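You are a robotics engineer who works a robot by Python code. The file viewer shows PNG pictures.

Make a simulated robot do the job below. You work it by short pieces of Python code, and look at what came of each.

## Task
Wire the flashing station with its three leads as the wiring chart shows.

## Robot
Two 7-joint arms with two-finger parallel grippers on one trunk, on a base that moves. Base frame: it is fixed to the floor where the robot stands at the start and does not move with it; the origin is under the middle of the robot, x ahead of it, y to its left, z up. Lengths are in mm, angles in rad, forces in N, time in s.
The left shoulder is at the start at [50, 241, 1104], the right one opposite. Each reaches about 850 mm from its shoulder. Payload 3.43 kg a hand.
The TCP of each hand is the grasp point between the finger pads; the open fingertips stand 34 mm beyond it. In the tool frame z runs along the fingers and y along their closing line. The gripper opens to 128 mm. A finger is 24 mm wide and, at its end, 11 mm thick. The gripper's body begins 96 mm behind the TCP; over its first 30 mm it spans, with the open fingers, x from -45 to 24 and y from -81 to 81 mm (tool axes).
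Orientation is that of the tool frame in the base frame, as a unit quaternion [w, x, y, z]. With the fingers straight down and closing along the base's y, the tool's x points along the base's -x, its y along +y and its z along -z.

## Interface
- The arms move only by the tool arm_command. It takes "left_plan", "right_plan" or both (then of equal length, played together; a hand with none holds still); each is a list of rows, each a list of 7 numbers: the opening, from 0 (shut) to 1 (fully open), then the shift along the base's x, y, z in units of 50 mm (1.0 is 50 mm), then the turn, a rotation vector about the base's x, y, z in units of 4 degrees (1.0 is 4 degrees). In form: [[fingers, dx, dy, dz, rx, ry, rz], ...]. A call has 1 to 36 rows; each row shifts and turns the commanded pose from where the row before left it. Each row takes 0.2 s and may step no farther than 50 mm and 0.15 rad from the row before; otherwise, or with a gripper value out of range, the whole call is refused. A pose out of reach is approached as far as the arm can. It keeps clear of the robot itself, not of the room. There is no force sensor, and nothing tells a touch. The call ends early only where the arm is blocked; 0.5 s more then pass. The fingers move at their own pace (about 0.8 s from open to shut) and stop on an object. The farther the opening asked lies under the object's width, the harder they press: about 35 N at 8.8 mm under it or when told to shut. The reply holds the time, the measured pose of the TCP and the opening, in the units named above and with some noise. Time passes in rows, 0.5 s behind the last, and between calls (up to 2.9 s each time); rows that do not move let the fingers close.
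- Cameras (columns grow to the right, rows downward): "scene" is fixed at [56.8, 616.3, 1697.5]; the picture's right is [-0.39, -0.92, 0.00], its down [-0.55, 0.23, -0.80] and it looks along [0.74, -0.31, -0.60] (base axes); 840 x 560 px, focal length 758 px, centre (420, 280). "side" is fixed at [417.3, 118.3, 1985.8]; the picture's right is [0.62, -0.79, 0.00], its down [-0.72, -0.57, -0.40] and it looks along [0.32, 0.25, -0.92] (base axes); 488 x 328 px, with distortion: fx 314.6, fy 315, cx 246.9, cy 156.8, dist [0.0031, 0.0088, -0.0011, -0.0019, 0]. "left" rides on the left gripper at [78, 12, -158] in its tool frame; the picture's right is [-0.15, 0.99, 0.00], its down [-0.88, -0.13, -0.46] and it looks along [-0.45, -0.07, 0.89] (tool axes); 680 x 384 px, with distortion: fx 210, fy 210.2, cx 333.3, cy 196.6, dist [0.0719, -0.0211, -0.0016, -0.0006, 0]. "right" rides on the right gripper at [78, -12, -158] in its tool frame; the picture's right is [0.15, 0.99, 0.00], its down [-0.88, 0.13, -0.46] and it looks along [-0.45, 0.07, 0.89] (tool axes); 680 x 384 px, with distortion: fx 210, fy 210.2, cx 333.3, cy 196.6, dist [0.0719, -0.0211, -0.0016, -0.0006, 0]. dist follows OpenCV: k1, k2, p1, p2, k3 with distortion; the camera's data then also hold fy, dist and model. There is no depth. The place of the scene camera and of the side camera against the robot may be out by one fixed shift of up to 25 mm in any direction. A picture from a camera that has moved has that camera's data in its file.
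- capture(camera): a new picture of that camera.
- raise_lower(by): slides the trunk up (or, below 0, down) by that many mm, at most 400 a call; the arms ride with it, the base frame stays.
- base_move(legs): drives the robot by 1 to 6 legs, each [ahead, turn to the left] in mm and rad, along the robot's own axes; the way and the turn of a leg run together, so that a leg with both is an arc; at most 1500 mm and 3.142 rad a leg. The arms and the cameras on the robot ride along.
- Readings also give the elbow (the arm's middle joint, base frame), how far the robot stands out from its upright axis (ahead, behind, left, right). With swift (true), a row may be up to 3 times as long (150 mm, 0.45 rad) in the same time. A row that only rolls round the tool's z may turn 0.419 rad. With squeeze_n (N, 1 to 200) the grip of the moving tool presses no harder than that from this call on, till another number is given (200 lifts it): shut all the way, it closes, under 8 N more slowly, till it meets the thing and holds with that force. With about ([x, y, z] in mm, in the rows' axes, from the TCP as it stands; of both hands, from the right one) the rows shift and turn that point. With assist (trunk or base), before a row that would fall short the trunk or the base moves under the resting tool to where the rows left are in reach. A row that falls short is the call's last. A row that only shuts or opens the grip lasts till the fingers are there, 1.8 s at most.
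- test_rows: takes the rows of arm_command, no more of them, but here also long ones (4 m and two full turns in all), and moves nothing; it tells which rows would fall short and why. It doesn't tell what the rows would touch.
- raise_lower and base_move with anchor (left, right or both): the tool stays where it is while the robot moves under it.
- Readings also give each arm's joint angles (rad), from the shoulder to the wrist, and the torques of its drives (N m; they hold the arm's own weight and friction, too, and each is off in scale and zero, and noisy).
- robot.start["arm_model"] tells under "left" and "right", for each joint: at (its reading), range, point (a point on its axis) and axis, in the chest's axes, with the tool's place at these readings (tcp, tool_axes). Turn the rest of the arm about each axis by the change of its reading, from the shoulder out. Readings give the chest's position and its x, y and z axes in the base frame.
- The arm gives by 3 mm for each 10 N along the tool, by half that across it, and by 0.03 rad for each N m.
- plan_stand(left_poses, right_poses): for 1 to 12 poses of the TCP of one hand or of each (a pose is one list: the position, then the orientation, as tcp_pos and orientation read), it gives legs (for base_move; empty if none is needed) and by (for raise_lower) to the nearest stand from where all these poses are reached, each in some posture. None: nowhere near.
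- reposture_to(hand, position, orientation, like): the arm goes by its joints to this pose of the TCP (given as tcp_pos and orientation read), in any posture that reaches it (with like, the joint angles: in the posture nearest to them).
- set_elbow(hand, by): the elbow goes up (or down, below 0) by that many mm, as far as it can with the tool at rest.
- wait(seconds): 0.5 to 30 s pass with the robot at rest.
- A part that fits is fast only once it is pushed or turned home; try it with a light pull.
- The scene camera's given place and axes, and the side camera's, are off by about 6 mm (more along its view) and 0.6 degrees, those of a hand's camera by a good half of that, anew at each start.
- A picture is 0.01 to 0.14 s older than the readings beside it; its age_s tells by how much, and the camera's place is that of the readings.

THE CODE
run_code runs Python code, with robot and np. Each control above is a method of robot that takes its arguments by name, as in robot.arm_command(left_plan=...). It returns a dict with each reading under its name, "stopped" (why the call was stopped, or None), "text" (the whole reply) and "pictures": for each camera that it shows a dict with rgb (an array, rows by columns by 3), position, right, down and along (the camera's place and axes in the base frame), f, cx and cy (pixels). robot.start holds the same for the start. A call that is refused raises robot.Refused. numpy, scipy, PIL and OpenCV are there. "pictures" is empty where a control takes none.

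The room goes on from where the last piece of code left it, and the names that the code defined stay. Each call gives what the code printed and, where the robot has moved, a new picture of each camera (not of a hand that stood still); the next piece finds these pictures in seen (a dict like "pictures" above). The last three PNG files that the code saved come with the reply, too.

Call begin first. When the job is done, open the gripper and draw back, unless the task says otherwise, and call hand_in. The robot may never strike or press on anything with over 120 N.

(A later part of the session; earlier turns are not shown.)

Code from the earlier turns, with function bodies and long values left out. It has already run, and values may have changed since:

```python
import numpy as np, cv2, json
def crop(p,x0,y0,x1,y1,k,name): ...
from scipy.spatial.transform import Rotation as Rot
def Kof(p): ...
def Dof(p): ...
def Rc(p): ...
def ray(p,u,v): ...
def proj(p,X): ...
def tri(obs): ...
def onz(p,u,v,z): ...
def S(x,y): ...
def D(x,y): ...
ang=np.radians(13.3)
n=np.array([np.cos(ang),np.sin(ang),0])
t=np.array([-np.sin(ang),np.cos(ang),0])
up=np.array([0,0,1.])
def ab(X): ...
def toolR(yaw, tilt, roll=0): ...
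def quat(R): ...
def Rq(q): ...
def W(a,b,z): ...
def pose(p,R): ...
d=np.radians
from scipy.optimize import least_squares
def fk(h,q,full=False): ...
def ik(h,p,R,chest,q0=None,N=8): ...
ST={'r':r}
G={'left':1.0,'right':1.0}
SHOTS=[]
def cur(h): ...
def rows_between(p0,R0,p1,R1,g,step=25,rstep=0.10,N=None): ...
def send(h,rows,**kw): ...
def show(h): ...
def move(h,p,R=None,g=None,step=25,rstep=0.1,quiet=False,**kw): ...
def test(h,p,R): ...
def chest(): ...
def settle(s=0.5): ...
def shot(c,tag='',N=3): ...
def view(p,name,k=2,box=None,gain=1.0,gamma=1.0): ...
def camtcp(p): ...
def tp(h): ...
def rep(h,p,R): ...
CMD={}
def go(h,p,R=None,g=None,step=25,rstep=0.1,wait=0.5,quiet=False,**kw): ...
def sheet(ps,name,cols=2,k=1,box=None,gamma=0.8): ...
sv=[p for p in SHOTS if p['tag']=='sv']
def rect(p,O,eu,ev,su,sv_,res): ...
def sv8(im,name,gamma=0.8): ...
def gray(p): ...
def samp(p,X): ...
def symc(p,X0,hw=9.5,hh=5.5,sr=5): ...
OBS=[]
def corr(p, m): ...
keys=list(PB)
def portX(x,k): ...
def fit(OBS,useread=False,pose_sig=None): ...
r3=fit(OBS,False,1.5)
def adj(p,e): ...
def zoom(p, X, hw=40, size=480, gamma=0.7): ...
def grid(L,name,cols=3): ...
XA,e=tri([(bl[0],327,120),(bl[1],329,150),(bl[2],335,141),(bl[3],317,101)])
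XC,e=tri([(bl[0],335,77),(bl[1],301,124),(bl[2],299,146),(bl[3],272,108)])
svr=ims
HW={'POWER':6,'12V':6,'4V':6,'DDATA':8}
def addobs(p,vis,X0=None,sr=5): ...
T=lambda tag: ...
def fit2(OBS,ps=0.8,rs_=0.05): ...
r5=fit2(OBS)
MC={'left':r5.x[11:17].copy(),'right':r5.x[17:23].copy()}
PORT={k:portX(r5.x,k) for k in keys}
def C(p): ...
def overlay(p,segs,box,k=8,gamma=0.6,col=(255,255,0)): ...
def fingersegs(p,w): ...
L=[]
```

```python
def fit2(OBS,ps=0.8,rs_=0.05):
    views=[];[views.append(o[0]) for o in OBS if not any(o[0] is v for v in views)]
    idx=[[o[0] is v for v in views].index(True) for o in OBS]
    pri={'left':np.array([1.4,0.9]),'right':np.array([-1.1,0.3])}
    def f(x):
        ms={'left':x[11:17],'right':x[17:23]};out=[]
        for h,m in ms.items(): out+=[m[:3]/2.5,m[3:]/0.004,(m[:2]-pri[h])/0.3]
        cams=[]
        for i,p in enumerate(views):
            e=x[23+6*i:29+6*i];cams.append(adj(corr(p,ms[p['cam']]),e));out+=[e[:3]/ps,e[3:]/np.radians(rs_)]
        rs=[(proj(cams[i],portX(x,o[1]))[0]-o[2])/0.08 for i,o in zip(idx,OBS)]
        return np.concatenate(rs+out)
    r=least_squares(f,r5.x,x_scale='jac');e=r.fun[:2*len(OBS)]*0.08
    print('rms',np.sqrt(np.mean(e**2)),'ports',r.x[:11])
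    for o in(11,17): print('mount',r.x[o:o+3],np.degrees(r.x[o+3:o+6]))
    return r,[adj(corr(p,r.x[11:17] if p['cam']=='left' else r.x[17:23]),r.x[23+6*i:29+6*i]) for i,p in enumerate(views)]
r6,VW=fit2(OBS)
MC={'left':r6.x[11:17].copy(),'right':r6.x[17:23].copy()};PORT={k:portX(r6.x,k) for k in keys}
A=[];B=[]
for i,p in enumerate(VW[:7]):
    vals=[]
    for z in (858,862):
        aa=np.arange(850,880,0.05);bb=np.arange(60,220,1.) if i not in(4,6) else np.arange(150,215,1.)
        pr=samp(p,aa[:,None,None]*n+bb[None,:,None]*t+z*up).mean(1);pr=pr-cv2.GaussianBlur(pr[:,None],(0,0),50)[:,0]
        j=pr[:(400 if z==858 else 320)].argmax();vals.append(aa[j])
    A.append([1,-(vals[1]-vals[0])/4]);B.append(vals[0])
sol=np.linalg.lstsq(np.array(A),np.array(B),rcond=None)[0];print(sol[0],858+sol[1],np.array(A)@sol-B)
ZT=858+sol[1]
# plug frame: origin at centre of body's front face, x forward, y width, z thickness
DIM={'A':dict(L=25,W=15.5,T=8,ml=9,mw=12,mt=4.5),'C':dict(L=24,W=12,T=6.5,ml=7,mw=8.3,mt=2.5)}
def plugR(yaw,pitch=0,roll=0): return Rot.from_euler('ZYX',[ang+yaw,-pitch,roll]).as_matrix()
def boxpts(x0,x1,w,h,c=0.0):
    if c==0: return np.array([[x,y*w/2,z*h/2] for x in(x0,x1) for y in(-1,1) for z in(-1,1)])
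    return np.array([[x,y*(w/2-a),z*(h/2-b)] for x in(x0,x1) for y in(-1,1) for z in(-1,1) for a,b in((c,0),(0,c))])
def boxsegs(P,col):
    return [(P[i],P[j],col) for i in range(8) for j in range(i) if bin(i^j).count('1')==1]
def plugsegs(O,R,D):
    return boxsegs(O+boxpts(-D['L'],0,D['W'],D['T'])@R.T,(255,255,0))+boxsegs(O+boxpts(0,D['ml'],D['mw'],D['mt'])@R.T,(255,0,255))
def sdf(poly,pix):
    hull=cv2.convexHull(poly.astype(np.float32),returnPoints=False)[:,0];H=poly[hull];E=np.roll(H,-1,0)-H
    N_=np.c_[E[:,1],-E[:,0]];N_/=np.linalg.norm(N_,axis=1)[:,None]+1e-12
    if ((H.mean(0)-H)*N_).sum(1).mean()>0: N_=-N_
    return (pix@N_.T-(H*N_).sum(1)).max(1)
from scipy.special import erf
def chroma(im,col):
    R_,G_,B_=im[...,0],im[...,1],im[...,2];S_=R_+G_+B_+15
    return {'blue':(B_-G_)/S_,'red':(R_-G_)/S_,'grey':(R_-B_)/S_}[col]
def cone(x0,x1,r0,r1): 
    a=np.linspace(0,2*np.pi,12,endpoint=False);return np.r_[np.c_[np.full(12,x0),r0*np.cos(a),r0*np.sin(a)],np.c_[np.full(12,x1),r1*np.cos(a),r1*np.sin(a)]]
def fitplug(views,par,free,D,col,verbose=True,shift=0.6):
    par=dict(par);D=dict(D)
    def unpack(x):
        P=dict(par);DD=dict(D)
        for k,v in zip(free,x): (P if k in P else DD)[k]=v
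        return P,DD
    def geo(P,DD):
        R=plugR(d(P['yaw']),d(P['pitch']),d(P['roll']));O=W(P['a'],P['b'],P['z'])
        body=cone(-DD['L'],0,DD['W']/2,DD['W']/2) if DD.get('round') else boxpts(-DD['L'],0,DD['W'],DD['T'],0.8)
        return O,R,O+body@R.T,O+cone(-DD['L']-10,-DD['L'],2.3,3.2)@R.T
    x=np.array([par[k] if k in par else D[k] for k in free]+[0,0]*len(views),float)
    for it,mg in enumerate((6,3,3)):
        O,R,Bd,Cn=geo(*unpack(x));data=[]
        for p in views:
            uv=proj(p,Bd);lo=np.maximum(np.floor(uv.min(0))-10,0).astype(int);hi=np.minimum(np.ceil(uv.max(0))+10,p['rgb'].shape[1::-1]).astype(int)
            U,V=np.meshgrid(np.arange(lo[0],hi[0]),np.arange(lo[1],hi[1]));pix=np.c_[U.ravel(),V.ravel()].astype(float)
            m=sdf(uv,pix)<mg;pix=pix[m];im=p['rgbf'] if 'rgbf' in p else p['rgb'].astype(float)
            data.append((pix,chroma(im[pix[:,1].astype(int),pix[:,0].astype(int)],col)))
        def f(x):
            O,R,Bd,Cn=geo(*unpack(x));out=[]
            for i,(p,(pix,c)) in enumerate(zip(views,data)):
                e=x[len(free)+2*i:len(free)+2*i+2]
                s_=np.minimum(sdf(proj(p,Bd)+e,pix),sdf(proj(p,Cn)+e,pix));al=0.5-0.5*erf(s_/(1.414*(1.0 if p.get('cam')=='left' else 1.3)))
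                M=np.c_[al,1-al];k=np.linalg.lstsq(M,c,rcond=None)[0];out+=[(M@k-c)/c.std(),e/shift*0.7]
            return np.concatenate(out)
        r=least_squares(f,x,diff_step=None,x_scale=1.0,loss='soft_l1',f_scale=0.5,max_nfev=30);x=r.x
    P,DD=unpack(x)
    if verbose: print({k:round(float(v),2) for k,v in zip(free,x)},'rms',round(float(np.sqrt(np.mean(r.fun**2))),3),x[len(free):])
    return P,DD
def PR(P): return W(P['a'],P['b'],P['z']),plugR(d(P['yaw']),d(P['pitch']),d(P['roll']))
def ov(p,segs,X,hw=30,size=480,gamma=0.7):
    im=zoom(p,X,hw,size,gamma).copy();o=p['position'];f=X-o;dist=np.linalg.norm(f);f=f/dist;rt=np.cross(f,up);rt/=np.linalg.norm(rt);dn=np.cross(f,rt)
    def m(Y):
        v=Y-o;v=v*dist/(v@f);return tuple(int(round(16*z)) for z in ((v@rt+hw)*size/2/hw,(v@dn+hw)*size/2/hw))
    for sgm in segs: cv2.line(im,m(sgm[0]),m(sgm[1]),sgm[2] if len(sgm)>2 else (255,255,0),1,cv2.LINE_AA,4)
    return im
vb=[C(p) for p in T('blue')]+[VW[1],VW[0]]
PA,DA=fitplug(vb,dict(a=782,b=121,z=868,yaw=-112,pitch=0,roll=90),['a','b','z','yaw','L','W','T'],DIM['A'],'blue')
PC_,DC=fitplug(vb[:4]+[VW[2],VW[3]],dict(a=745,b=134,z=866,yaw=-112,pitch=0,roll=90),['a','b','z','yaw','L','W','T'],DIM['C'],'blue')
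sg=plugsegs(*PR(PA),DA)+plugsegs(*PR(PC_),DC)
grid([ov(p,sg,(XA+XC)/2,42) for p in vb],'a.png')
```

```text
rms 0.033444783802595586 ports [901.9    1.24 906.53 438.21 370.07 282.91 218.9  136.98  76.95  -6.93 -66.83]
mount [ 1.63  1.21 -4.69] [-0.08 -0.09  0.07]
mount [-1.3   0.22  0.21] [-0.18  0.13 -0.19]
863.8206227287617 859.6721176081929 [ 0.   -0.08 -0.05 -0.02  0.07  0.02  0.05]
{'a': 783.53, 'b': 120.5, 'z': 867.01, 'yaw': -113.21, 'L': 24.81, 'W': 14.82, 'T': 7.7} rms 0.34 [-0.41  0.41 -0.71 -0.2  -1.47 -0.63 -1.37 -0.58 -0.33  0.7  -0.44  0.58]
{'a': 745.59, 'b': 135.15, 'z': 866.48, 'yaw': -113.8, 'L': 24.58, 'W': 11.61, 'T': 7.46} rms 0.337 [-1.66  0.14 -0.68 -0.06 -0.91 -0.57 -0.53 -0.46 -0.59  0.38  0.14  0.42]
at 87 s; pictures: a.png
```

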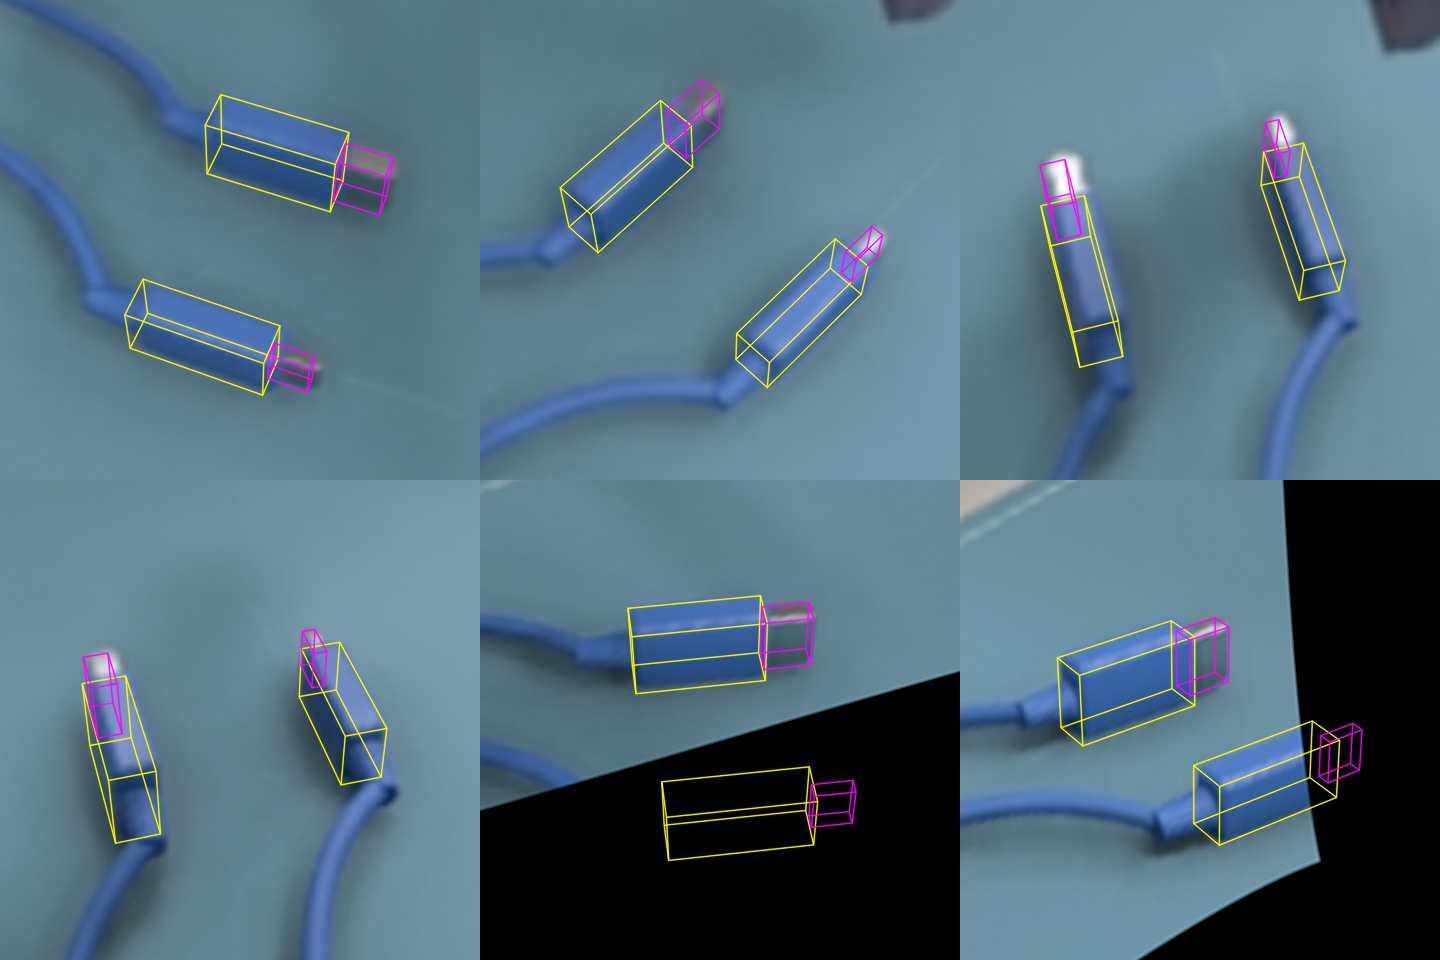

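```python
ZT=860.0;DIM['A'].update(L=25,W=15.3,T=7.8);DIM['C'].update(L=24.5,W=11.8,T=7)
go('right',W(740,-20,1020),toolR(ang+d(40),d(45)),quiet=True,wait=0)
go('right',W(700,-150,1040),toolR(ang+d(10),d(35)),quiet=True,wait=0)
def rv(Ra,Rb): return Rot.from_matrix(Ra@Rb.T).as_rotvec()
def nudge(h,dp,drv=np.zeros(3),wait=0.5,g=None,step=25,**kw):
    p0,R0=CMD[h];return go(h,p0+dp,Rot.from_rotvec(drv).as_matrix()@R0,g=g,wait=wait,quiet=True,step=step,**kw)
def servo(h,p,R,tol=0.4,N=5,gain=1.0,verbose=True):
    for i in range(N+1):
        pc,Rr=tp(h);e=p-pc;er=rv(R,Rr)
        if verbose: print('  servo',ab(-e),np.degrees(ab(-er)))
        if (np.linalg.norm(e)<tol and np.linalg.norm(er)<d(0.35)) or i==N: break
        nudge(h,e*gain,er*gain)
def goto(h,p,R,g=None,step=25,rstep=0.1,wait=0.5,**kw):
    # relative move from the measured pose
    pc,Rr=tp(h);p0,R0=CMD[h];return go(h,p,R,g=g,step=step,rstep=rstep,wait=wait,quiet=True,**kw)
O,Rp=PR(PA);dirA=Rp[:,0];cA=O-12.5*dirA;cA[2]=ZT
Rg=toolR(ang+d(PA['yaw']),0)
go('left',W(760,230,1000),toolR(ang+d(-70),d(10)),g=26/128,quiet=True,wait=0)
go('left',cA+up*(34+35),Rg)
servo('left',cA+up*(34+35),Rg)
a=C(shot('left','hA',4));P2,_=fitplug([a],PA,['a','b','yaw'],DIM['A'],'blue',shift=0.01)
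grid([ov(a,plugsegs(*PR(P2),DIM['A'])+fingersegs(SHOTS[-1],26),cA+up*20,45,700)],'a.png',1)
```

```text
left cam-derived [790.84 132.21 928.89] err [ 2.38  0.22 -0.11] [-0.21  0.48 -0.09] read err [3.83 1.63 0.6 ] q [ 1.41  0.06 -1.4   0.98  1.36 -1.62 -1.07]
  servo [ 2.38  0.22 -0.11] [-0.09  0.52 -0.09]
  servo [0.08 0.58 0.96] [-0.05 -0.27 -0.08]
  servo [ 1.19 -0.22 -0.29] [ 0.1  -0.38 -0.13]
  servo [-1.76  0.15 -0.  ] [-0.19  0.51 -0.17]
  servo [0.21 0.03 0.5 ] [ 0.04 -0.36  0.35]
  servo [ 0.72  2.   -1.35] [ 0.38  0.13 -0.14]
{'a': 784.74, 'b': 123.78, 'yaw': -114.42} rms 0.289 [-0.  0.]
at 102 s; pictures: scene, right, left, side, a.png
```

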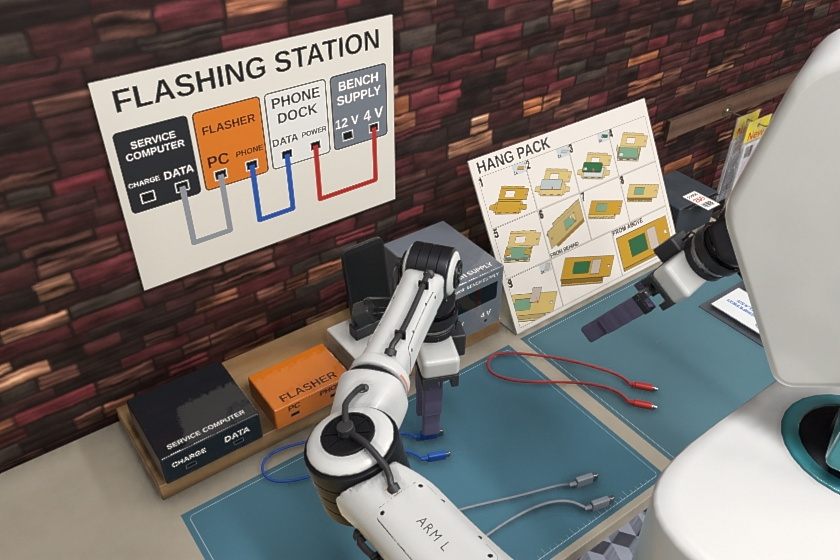

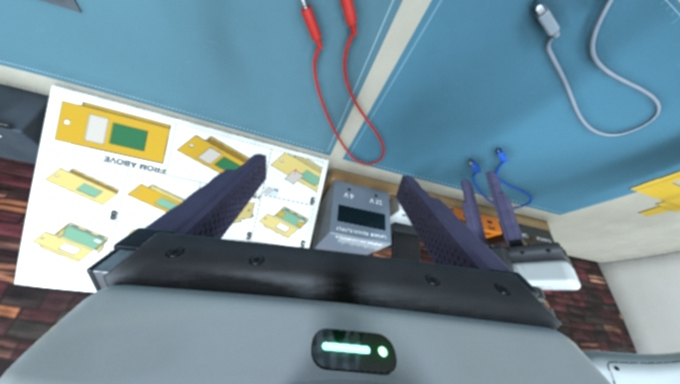

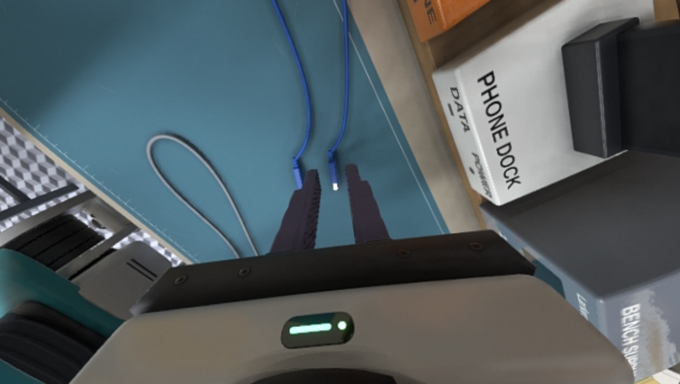

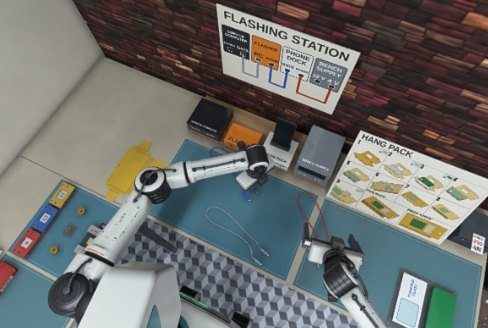

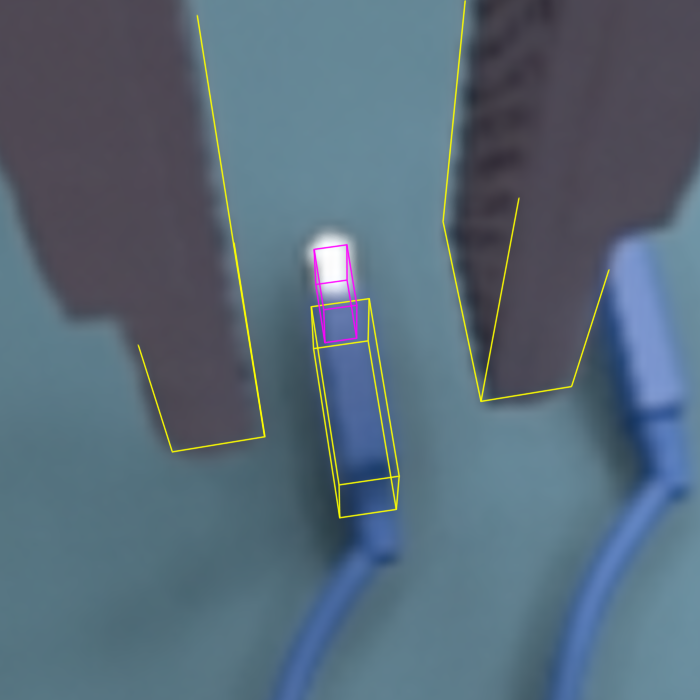

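```python
def reg(p,vis,sr=4,verbose=False,ps=1.5,rs_=0.06,X0=None,thr=0.9):
    q=C(p);ob=[]
    for k in vis:
        uv,sc_,X=symc(q,PORT[k]+(0 if X0 is None else X0),hw=HW.get(k,9.6),hh=5.6,sr=sr)
        if verbose: print(k,ab(X-PORT[k]),round(sc_,2))
        if sc_>thr: ob.append((k,uv))
    def f(e):
        c=adj(q,e);return np.concatenate([(proj(c,PORT[k])[0]-uv)/0.08 for k,uv in ob]+[e[:3]/ps,e[3:]/d(rs_)])
    r=least_squares(f,np.zeros(6),x_scale='jac');c=adj(q,r.x);c['e']=r.x;c['nob']=len(ob);c['res']=r.fun[:2*len(ob)]*0.08
    return c
def true_tcp(p,c):
    pc,R=camtcp(p);Rr=Rot.from_rotvec(c['e'][3:]).as_matrix();cam=C(p)['position']
    return c['position']+Rr@(pc-cam),Rr@R
def meas(h='left',vis=('DDATA','POWER')):
    p=shot(h,'m',2);SHOTS.pop();c=reg(p,vis,sr=6,ps=4);return camtcp(p),true_tcp(p,c)[0]
(p0,R0),t0_=meas();c0=CMD['left'][0].copy()
def line(lbl):
    (p1,R1),t1=meas();print(lbl,'cmd',ab(CMD['left'][0]-c0),'cam',ab(p1-p0),'vis',ab(t1-t0_),'rot',np.degrees(ab(rv(R1,R0))),'q',np.array(ST['r']['left_joint angles']),ST['r']['chest position'][2])
settle(2);line('wait')
nudge('left',np.zeros(3));line('zero')
nudge('left',np.zeros(3));line('zero')
for v in [t,t,-t*.5,-t*.5,-t*.5,up*.5,up*.5,up*.5,-up*.5,-up*.5,n,n,-n,-n]:
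    nudge('left',v);line('step')
```

```text
wait cmd [0. 0. 0.] cam [ 0.04  0.09 -0.  ] vis [ 0.05  0.06 -0.11] rot [-0.   -0.    0.01] q [ 1.41  0.06 -1.42  1.    1.36 -1.61 -1.06] 1205.4
zero cmd [0. 0. 0.] cam [ 0.  0. -0.] vis [ 0.01  0.06 -0.09] rot [ 0. -0.  0.] q [ 1.41  0.06 -1.42  1.    1.36 -1.61 -1.06] 1205.4
zero cmd [0. 0. 0.] cam [ 0.02 -0.   -0.  ] vis [ 0.01  0.05 -0.06] rot [-0.   -0.01  0.  ] q [ 1.41  0.06 -1.42  1.    1.36 -1.61 -1.06] 1205.4
step cmd [0. 1. 0.] cam [-1.29 -0.02  0.89] vis [ 0.04  1.73 -0.27] rot [-0.15  0.02  0.  ] q [ 1.41  0.07 -1.42  1.01  1.36 -1.61 -1.06] 1205.4
step cmd [0. 2. 0.] cam [-0.23  1.27  1.16] vis [-0.23  3.25 -0.38] rot [-0.17 -0.04 -0.03] q [ 1.41  0.07 -1.42  1.02  1.36 -1.61 -1.06] 1205.4
step cmd [0.  1.5 0. ] cam [-1.6   2.1   1.44] vis [-0.98  2.35  0.07] rot [-0.1   0.05  0.09] q [ 1.41  0.07 -1.42  1.02  1.36 -1.61 -1.05] 1205.4
step cmd [0. 1. 0.] cam [0.03 0.2  0.71] vis [-0.08  1.71 -0.29] rot [-0.12 -0.04 -0.01] q [ 1.41  0.07 -1.42  1.01  1.36 -1.61 -1.06] 1205.4
step cmd [0.  0.5 0. ] cam [ 0.03 -0.29  1.3 ] vis [-0.86  1.51 -0.14] rot [-0.11 -0.03  0.03] q [ 1.41  0.07 -1.42  1.02  1.36 -1.61 -1.05] 1205.4
step cmd [0.  0.5 0.5] cam [ 0.   -0.38  1.29] vis [-0.86  1.36 -0.2 ] rot [-0.11 -0.04  0.02] q [ 1.41  0.07 -1.42  1.02  1.36 -1.61 -1.05] 1205.4
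step cmd [0.  0.5 1. ] cam [-1.37 -0.03  3.1 ] vis [-0.81  1.44  0.91] rot [-0.17  0.01 -0.01] q [ 1.41  0.07 -1.42  1.02  1.36 -1.61 -1.05] 1205.4
step cmd [0.  0.5 1.5] cam [-1.36  0.07  3.  ] vis [-0.83  1.51  0.89] rot [-0.16  0.02 -0.  ] q [ 1.41  0.07 -1.42  1.02  1.36 -1.61 -1.05] 1205.4
step cmd [0.  0.5 1. ] cam [-1.37  0.06  3.  ] vis [-0.83  1.45  0.85] rot [-0.17  0.02 -0.01] q [ 1.41  0.07 -1.42  1.02  1.36 -1.61 -1.05] 1205.4
step cmd [0.  0.5 0.5] cam [-1.37  0.07  3.  ] vis [-0.83  1.45  0.88] rot [-0.16  0.01 -0.01] q [ 1.41  0.07 -1.42  1.02  1.36 -1.61 -1.05] 1205.4
step cmd [1.  0.5 0.5] cam [-0.59 -0.53  3.16] vis [0.1  0.62 0.53] rot [-0.24 -0.02  0.04] q [ 1.41  0.07 -1.42  1.01  1.36 -1.61 -1.06] 1205.4
step cmd [2.  0.5 0.5] cam [-0.08  0.66  3.16] vis [0.6  1.64 1.02] rot [-0.12  0.03  0.05] q [ 1.41  0.07 -1.42  1.01  1.36 -1.61 -1.06] 1205.4
step cmd [1.  0.5 0.5] cam [-0.53 -0.43  2.41] vis [0.11 0.71 0.75] rot [-0.15  0.05  0.02] q [ 1.41  0.07 -1.42  1.01  1.36 -1.61 -1.06] 1205.4
step cmd [0.  0.5 0.5] cam [-1.07  0.94  0.76] vis [-0.84  1.43 -0.03] rot [-0.1   0.06  0.04] q [ 1.41  0.07 -1.42  1.02  1.36 -1.61 -1.05] 1205.5
at 118 s; pictures: scene, side
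```

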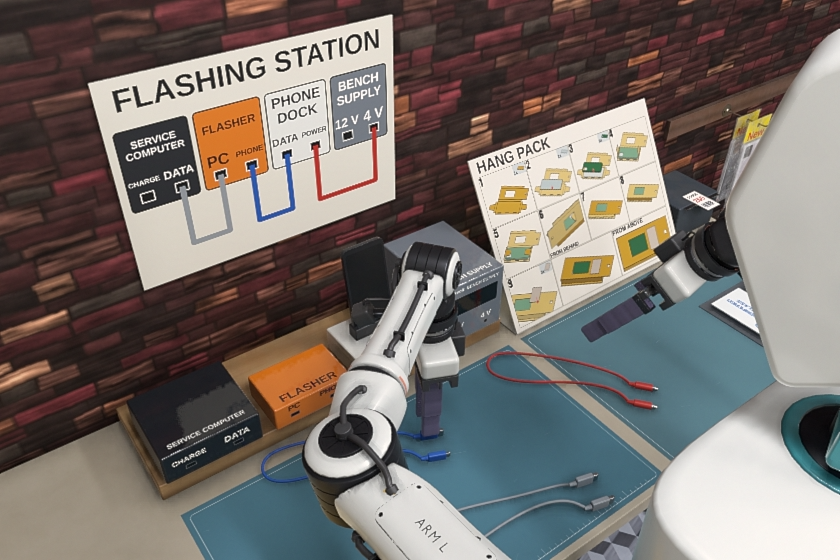

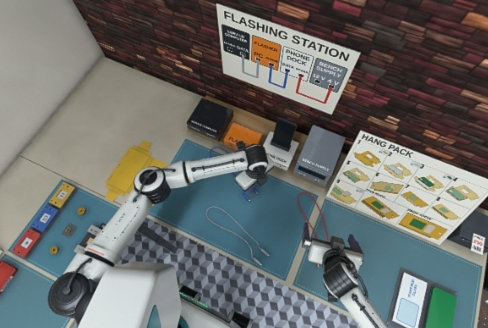

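```python
p=shot('left','m',4);c=reg(p,('DDATA','POWER'),sr=6,ps=2,verbose=True);pt,Rt=true_tcp(p,c)
print(c['e'][:3],'true',ab(pt),'cmd',ab(CMD['left'][0]),np.degrees(rv(Rt,CMD['left'][1])))
P2,_=fitplug([c],dict(PA,z=ZT+7.6),['a','b','yaw'],DIM['A'],'blue',shift=0.01)
CMD['left']=(pt,Rt)
O,Rp=PR(P2);dirA=Rp[:,0];cA=O-12.5*dirA;cA[2]=ZT;Rg=toolR(ang+d(-113.5),0)
go('left',cA+up*(34+8),Rg,step=10)
p=shot('left','m',4);c=reg(p,('DDATA','POWER'),sr=6,ps=2,verbose=True);pt,Rt=true_tcp(p,c);print(ab(pt),ab(cA))
b=C(shot('right','m',3))
grid([zoom(c,cA+up*10,40),zoom(b,cA+up*10,40)],'a.png',2)
```

```text
DDATA [-0.    2.01  1.83] 1.0
POWER [0.   2.93 2.05] 0.98
[-0.62 -1.33  0.61] true [787.16 133.82 929.01] cmd [786.36 131.74 928.44] [ 0.05  0.22 -0.24]
{'a': 783.75, 'b': 121.68, 'yaw': -113.58} rms 0.3 [0. 0.]
left cam-derived [787.84 134.34 902.48] err [-0.91  1.2   0.48] [ 0.07 -0.29  0.17] read err [ 1.87 -0.05 -1.  ] q [ 1.36  0.07 -1.44  1.    1.33 -1.56 -1.06]
DDATA [-0.    1.14 -0.3 ] 0.99
POWER [-0.    1.03 -0.23] 0.99
[788.02 133.07 902.37] [788.75 133.14 860.  ]
at 120 s; pictures: scene, left, side, a.png
```

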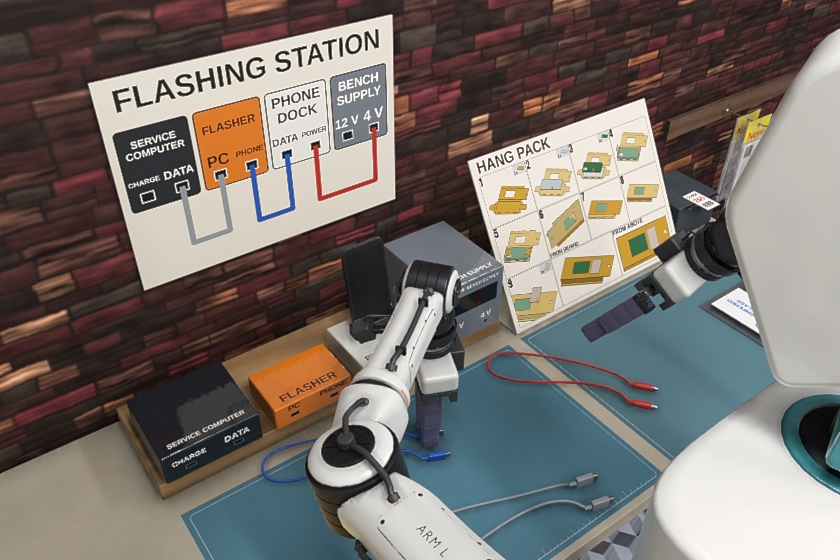

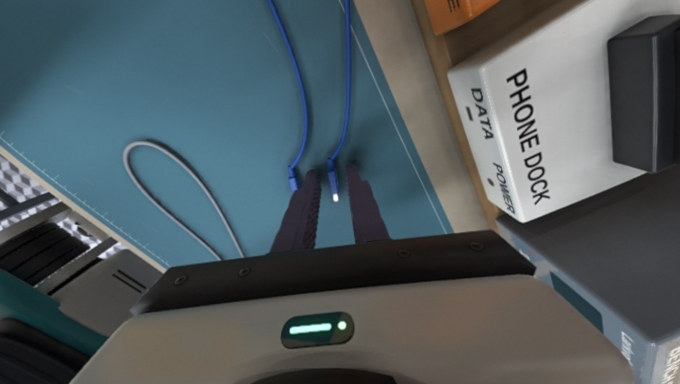

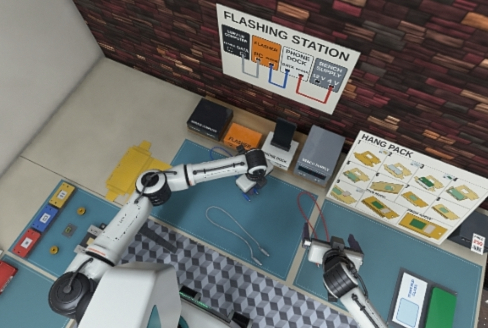

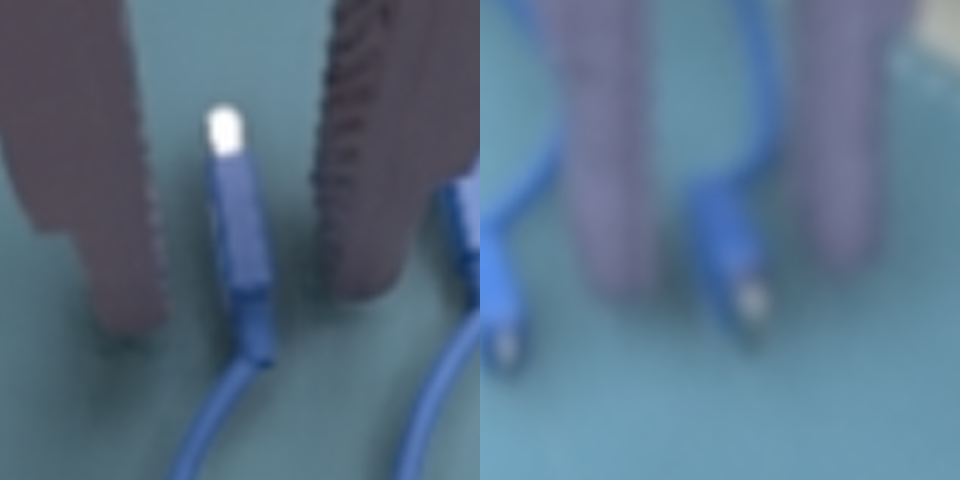

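```python
def grip(h,w,sq=None):
    kw={} if sq is None else {'squeeze_n':sq}
    r=send(h,[[float(w/128),0,0,0,0,0,0]],**kw);settle();print(h,'width',ST['r'][h+'_gripper_width'])
def path_rows(h,wps,off,step=12,rstep=0.08):
    # wps: list of (place of the tool point off, R)
    p0,R0=CMD[h];rows=[];off=np.array(off,float)
    for P1,R1 in wps:
        P0_=p0+R0@off;v=rv(R1,R0);N=max(1,int(np.ceil(max(np.linalg.norm(P1-P0_)/step,np.linalg.norm(v)/rstep))))
        pp,Rprev=p0,R0
        for i in range(1,N+1):
            Ri=Rot.from_rotvec(v*i/N).as_matrix()@R0;pi=P0_+(P1-P0_)*i/N-Ri@off
            rows+=rows_between(pp,Rprev,pi,Ri,G[h],N=1);pp,Rprev=pi,Ri
        p0,R0=pp,Rprev
    return rows,(p0,R0)
def path(h,wps,off=(0,0,0),step=12,rstep=0.08,wait=0.5,check=True,**kw):
    rows,end=path_rows(h,wps,off,step,rstep)
    if check and len(rows)<=36:
        tx=robot.test_rows(**{h+'_plan':rows})['text']
        if 'every row is in reach' not in tx: raise RuntimeError(tx)
    r=send(h,rows,**kw);CMD[h]=end
    if wait: settle(wait)
    p,R=cur(h);print(h,'read err',ab(p-end[0]),np.degrees(rv(R,end[1])),'w',ST['r'][h+'_gripper_width'],'q',np.array(ST['r'][h+'_joint angles']))
grip('left',0,15)
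yawA=ang+d(-113.5);leftA=np.cross(up,dirA);Bp=cA+leftA*22
path('left',[(cA+up*15,Rg),(Bp+up*18,toolR(yawA,0,d(20))),(Bp+up*18,toolR(yawA,0,d(55)))],off=(0,0,42))
a=C(shot('left','m',3));b=C(shot('right','m',3))
grid([zoom(a,Bp+up*20,60),zoom(b,Bp+up*20,60)],'a.png',2)
```

```text
left width 7.1
left read err [ 2.24 -0.72  1.11] [ 0.01 -0.17 -0.04] w 7.1 q [ 1.05  0.55 -1.54  1.92  0.17 -1.03 -0.32]
at 126 s; pictures: scene, left, side, a.png
```

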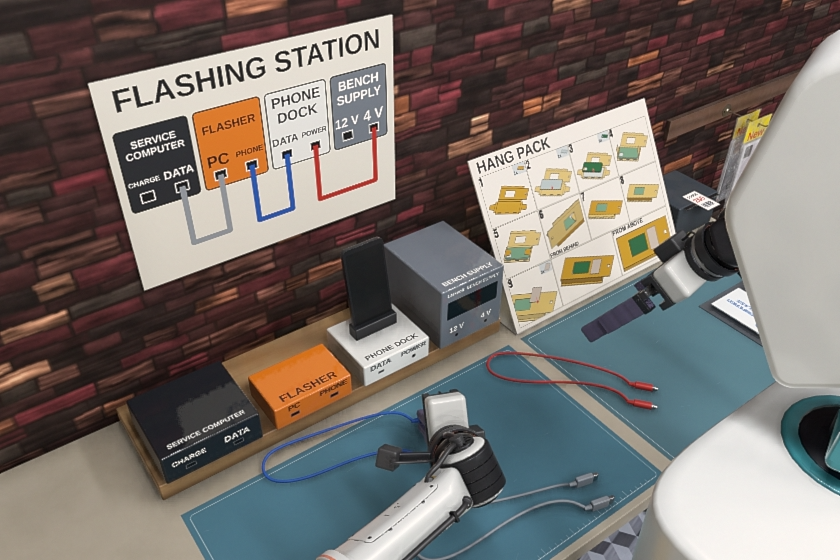

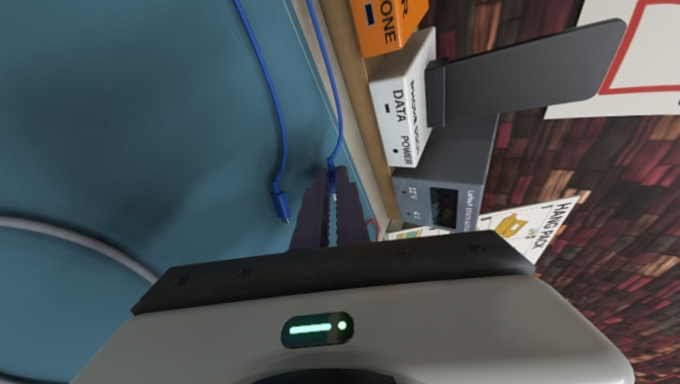

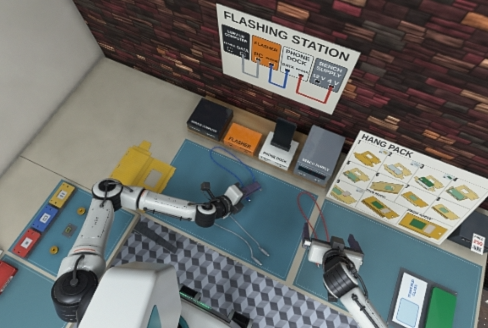

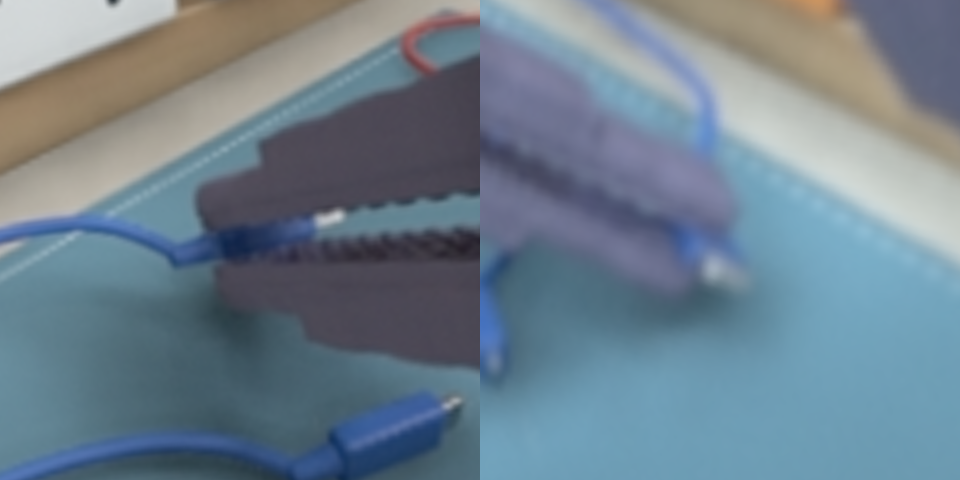

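```python
R55=toolR(yawA,0,d(55))
path('left',[(Bp+up*11,R55)],off=(0,0,42))
grip('left',13.5)
a=C(shot('left','m',3));b=C(shot('right','m',3))
path('left',[(Bp+up*14-leftA*12,R55)],off=(0,0,42),step=4)
a2=C(shot('left','m',3));b2=C(shot('right','m',3))
grid([zoom(x,Bp+up*10,40) for x in(a,b,a2,b2)],'a.png',2)
```

```text
left read err [ 2.27 -0.62  1.21] [ 0.01 -0.17 -0.04] w 7.1 q [ 1.04  0.55 -1.54  1.9   0.16 -1.02 -0.31]
left width 13.2
left read err [ 2.27 -1.49 -0.69] [ 0.01 -0.17 -0.04] w 13.2 q [ 1.03  0.57 -1.54  1.95  0.14 -1.04 -0.3 ]
at 130 s; pictures: scene, left, side, a.png
```

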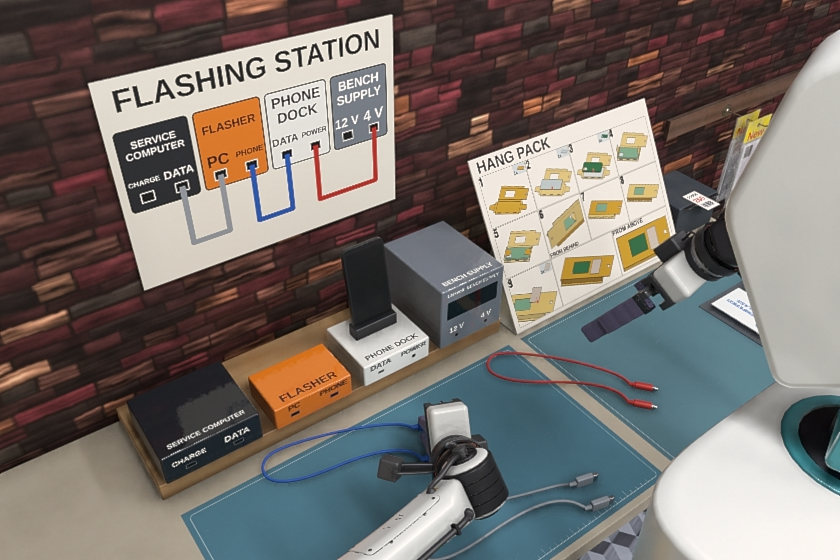

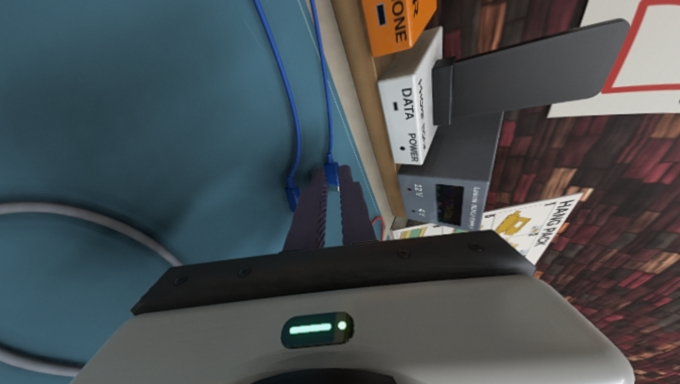

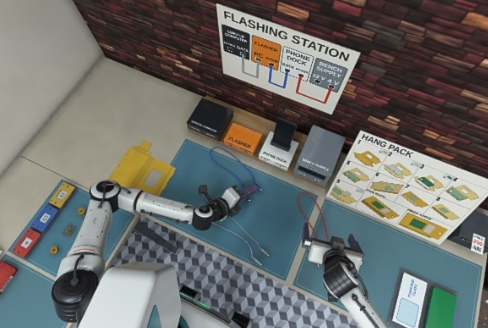

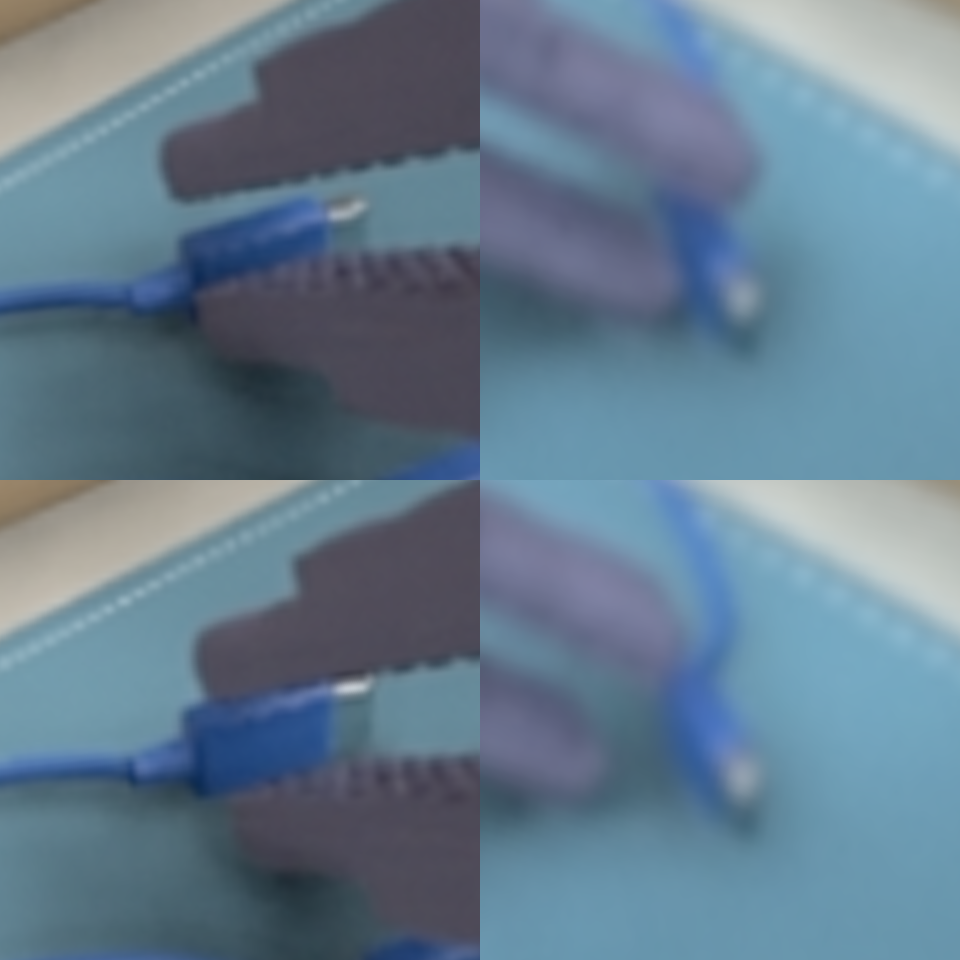

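```python
path('left',[(Bp+up*30-leftA*20,R55),(Bp+up*35,Rg)],off=(0,0,42))
def locate(h,vis,P,D,col,free=('a','b','yaw'),sr=6,tag='m'):
    p=shot(h,tag,4);c=reg(p,vis,sr=sr,ps=1.5) if vis else dict(C(p),e=np.zeros(6),nob=0);pt,Rt=true_tcp(p,c)
    print('reg',c['nob'],ab(c['e'][:3]),'true-cmd',ab(pt-CMD[h][0]),np.degrees(ab(rv(Rt,CMD[h][1]))))
    P2=None
    if P is not None: P2,_=fitplug([c],P,list(free),D,col,shift=0.01)
    return P2,c,pt,Rt
g0=ab(Bp+dirA*12.5)
PA2,c,pt,Rt=locate('left',('DDATA','POWER'),dict(PA,a=g0[0]-2,b=g0[1],z=ZT+7.6),DIM['A'],'blue')
grid([ov(c,plugsegs(*PR(PA2),DIM['A']),Bp,45,600),zoom(C(shot('right')),Bp,45,600)],'a.png',2)
```

```text
left read err [ 2.39  0.16 -1.  ] [ 0.06 -0.25 -0.35] w 13.2 q [ 1.44 -0.02 -1.42  0.83  1.37 -1.6  -1.15]
reg 2 [-0.86 -1.76 -1.02] true-cmd [ 0.32 -1.1  -0.6 ] [-0.19 -0.12 -0.16]
{'a': 801.1, 'b': 113.37, 'yaw': -112.37} rms 0.36 [-0.  0.]
at 134 s; pictures: scene, left, side, a.png
```

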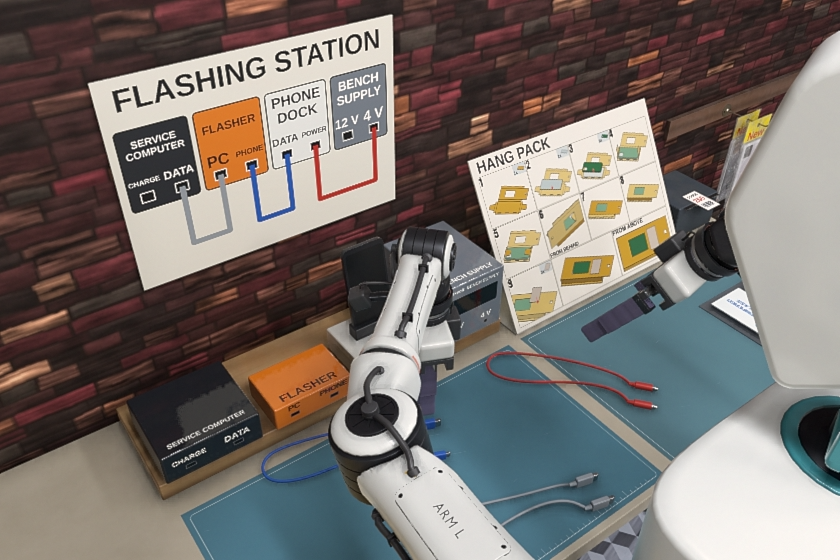

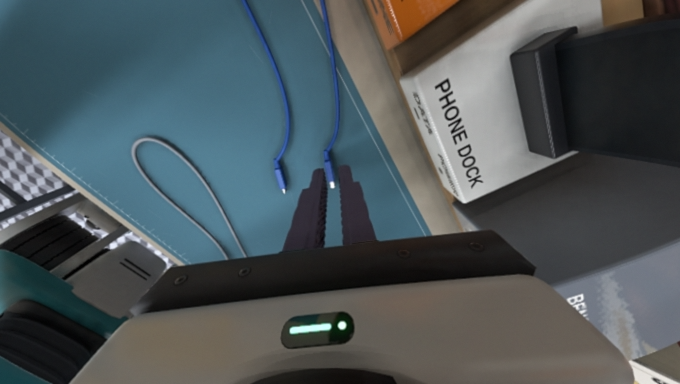

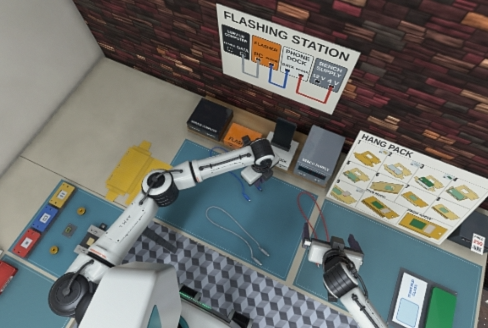

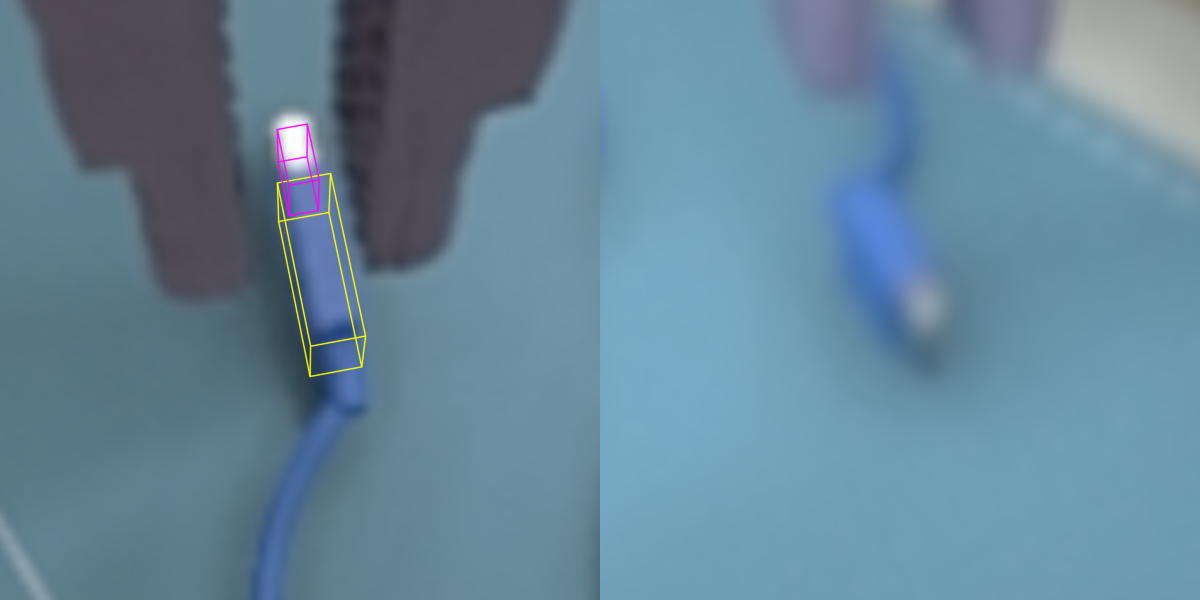

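```python
O,Rp=PR(PA2);dirA=Rp[:,0];leftA=np.cross(up,dirA);cA=O-12.5*dirA;cA[2]=ZT;yawA=ang+d(-112.8);Rg=toolR(yawA,0)
CMD['left']=(0.5*(pt+CMD['left'][0]),Rt)
grip('left',20)
path('left',[(cA+up*25,Rg),(cA+up*11,Rg)],off=(0,0,34),step=8)
grip('left',0,10)
piv=cA-leftA*3.9;R42=toolR(yawA,0,d(44));offp=Rg.T@(piv-CMD['left'][0])
path('left',[(piv+up*1.0,R42)],off=offp)
a0=C(shot('left','m',3));b0=C(shot('right','m',3))
grip('left',12)
a=C(shot('left','m',3));b=C(shot('right','m',3))
path('left',[(piv+up*1.5-leftA*13,R42)],off=offp,step=3)
a2=C(shot('left','m',3));b2=C(shot('right','m',3))
grid([zoom(x,cA+up*10,35) for x in(a0,a,a2,b0,b,b2)],'a.png',3)
```

```text
left width 20.2
left read err [ 1.17 -0.65  0.9 ] [-0.09 -0.07 -0.07] w 20.2 q [ 1.39 -0.01 -1.43  0.84  1.34 -1.55 -1.13]
left width 6.8
left read err [-0.35 -0.64  0.52] [-0.03 -0.25  0.22] w 6.8 q [ 1.18  0.5  -1.57  1.86  0.49 -1.11 -0.4 ]
left width 12.0
left read err [1.65 0.28 0.02] [-0.03 -0.25  0.22] w 12.0 q [ 1.17  0.52 -1.57  1.91  0.47 -1.13 -0.38]
at 145 s; pictures: scene, left, side, a.png
```

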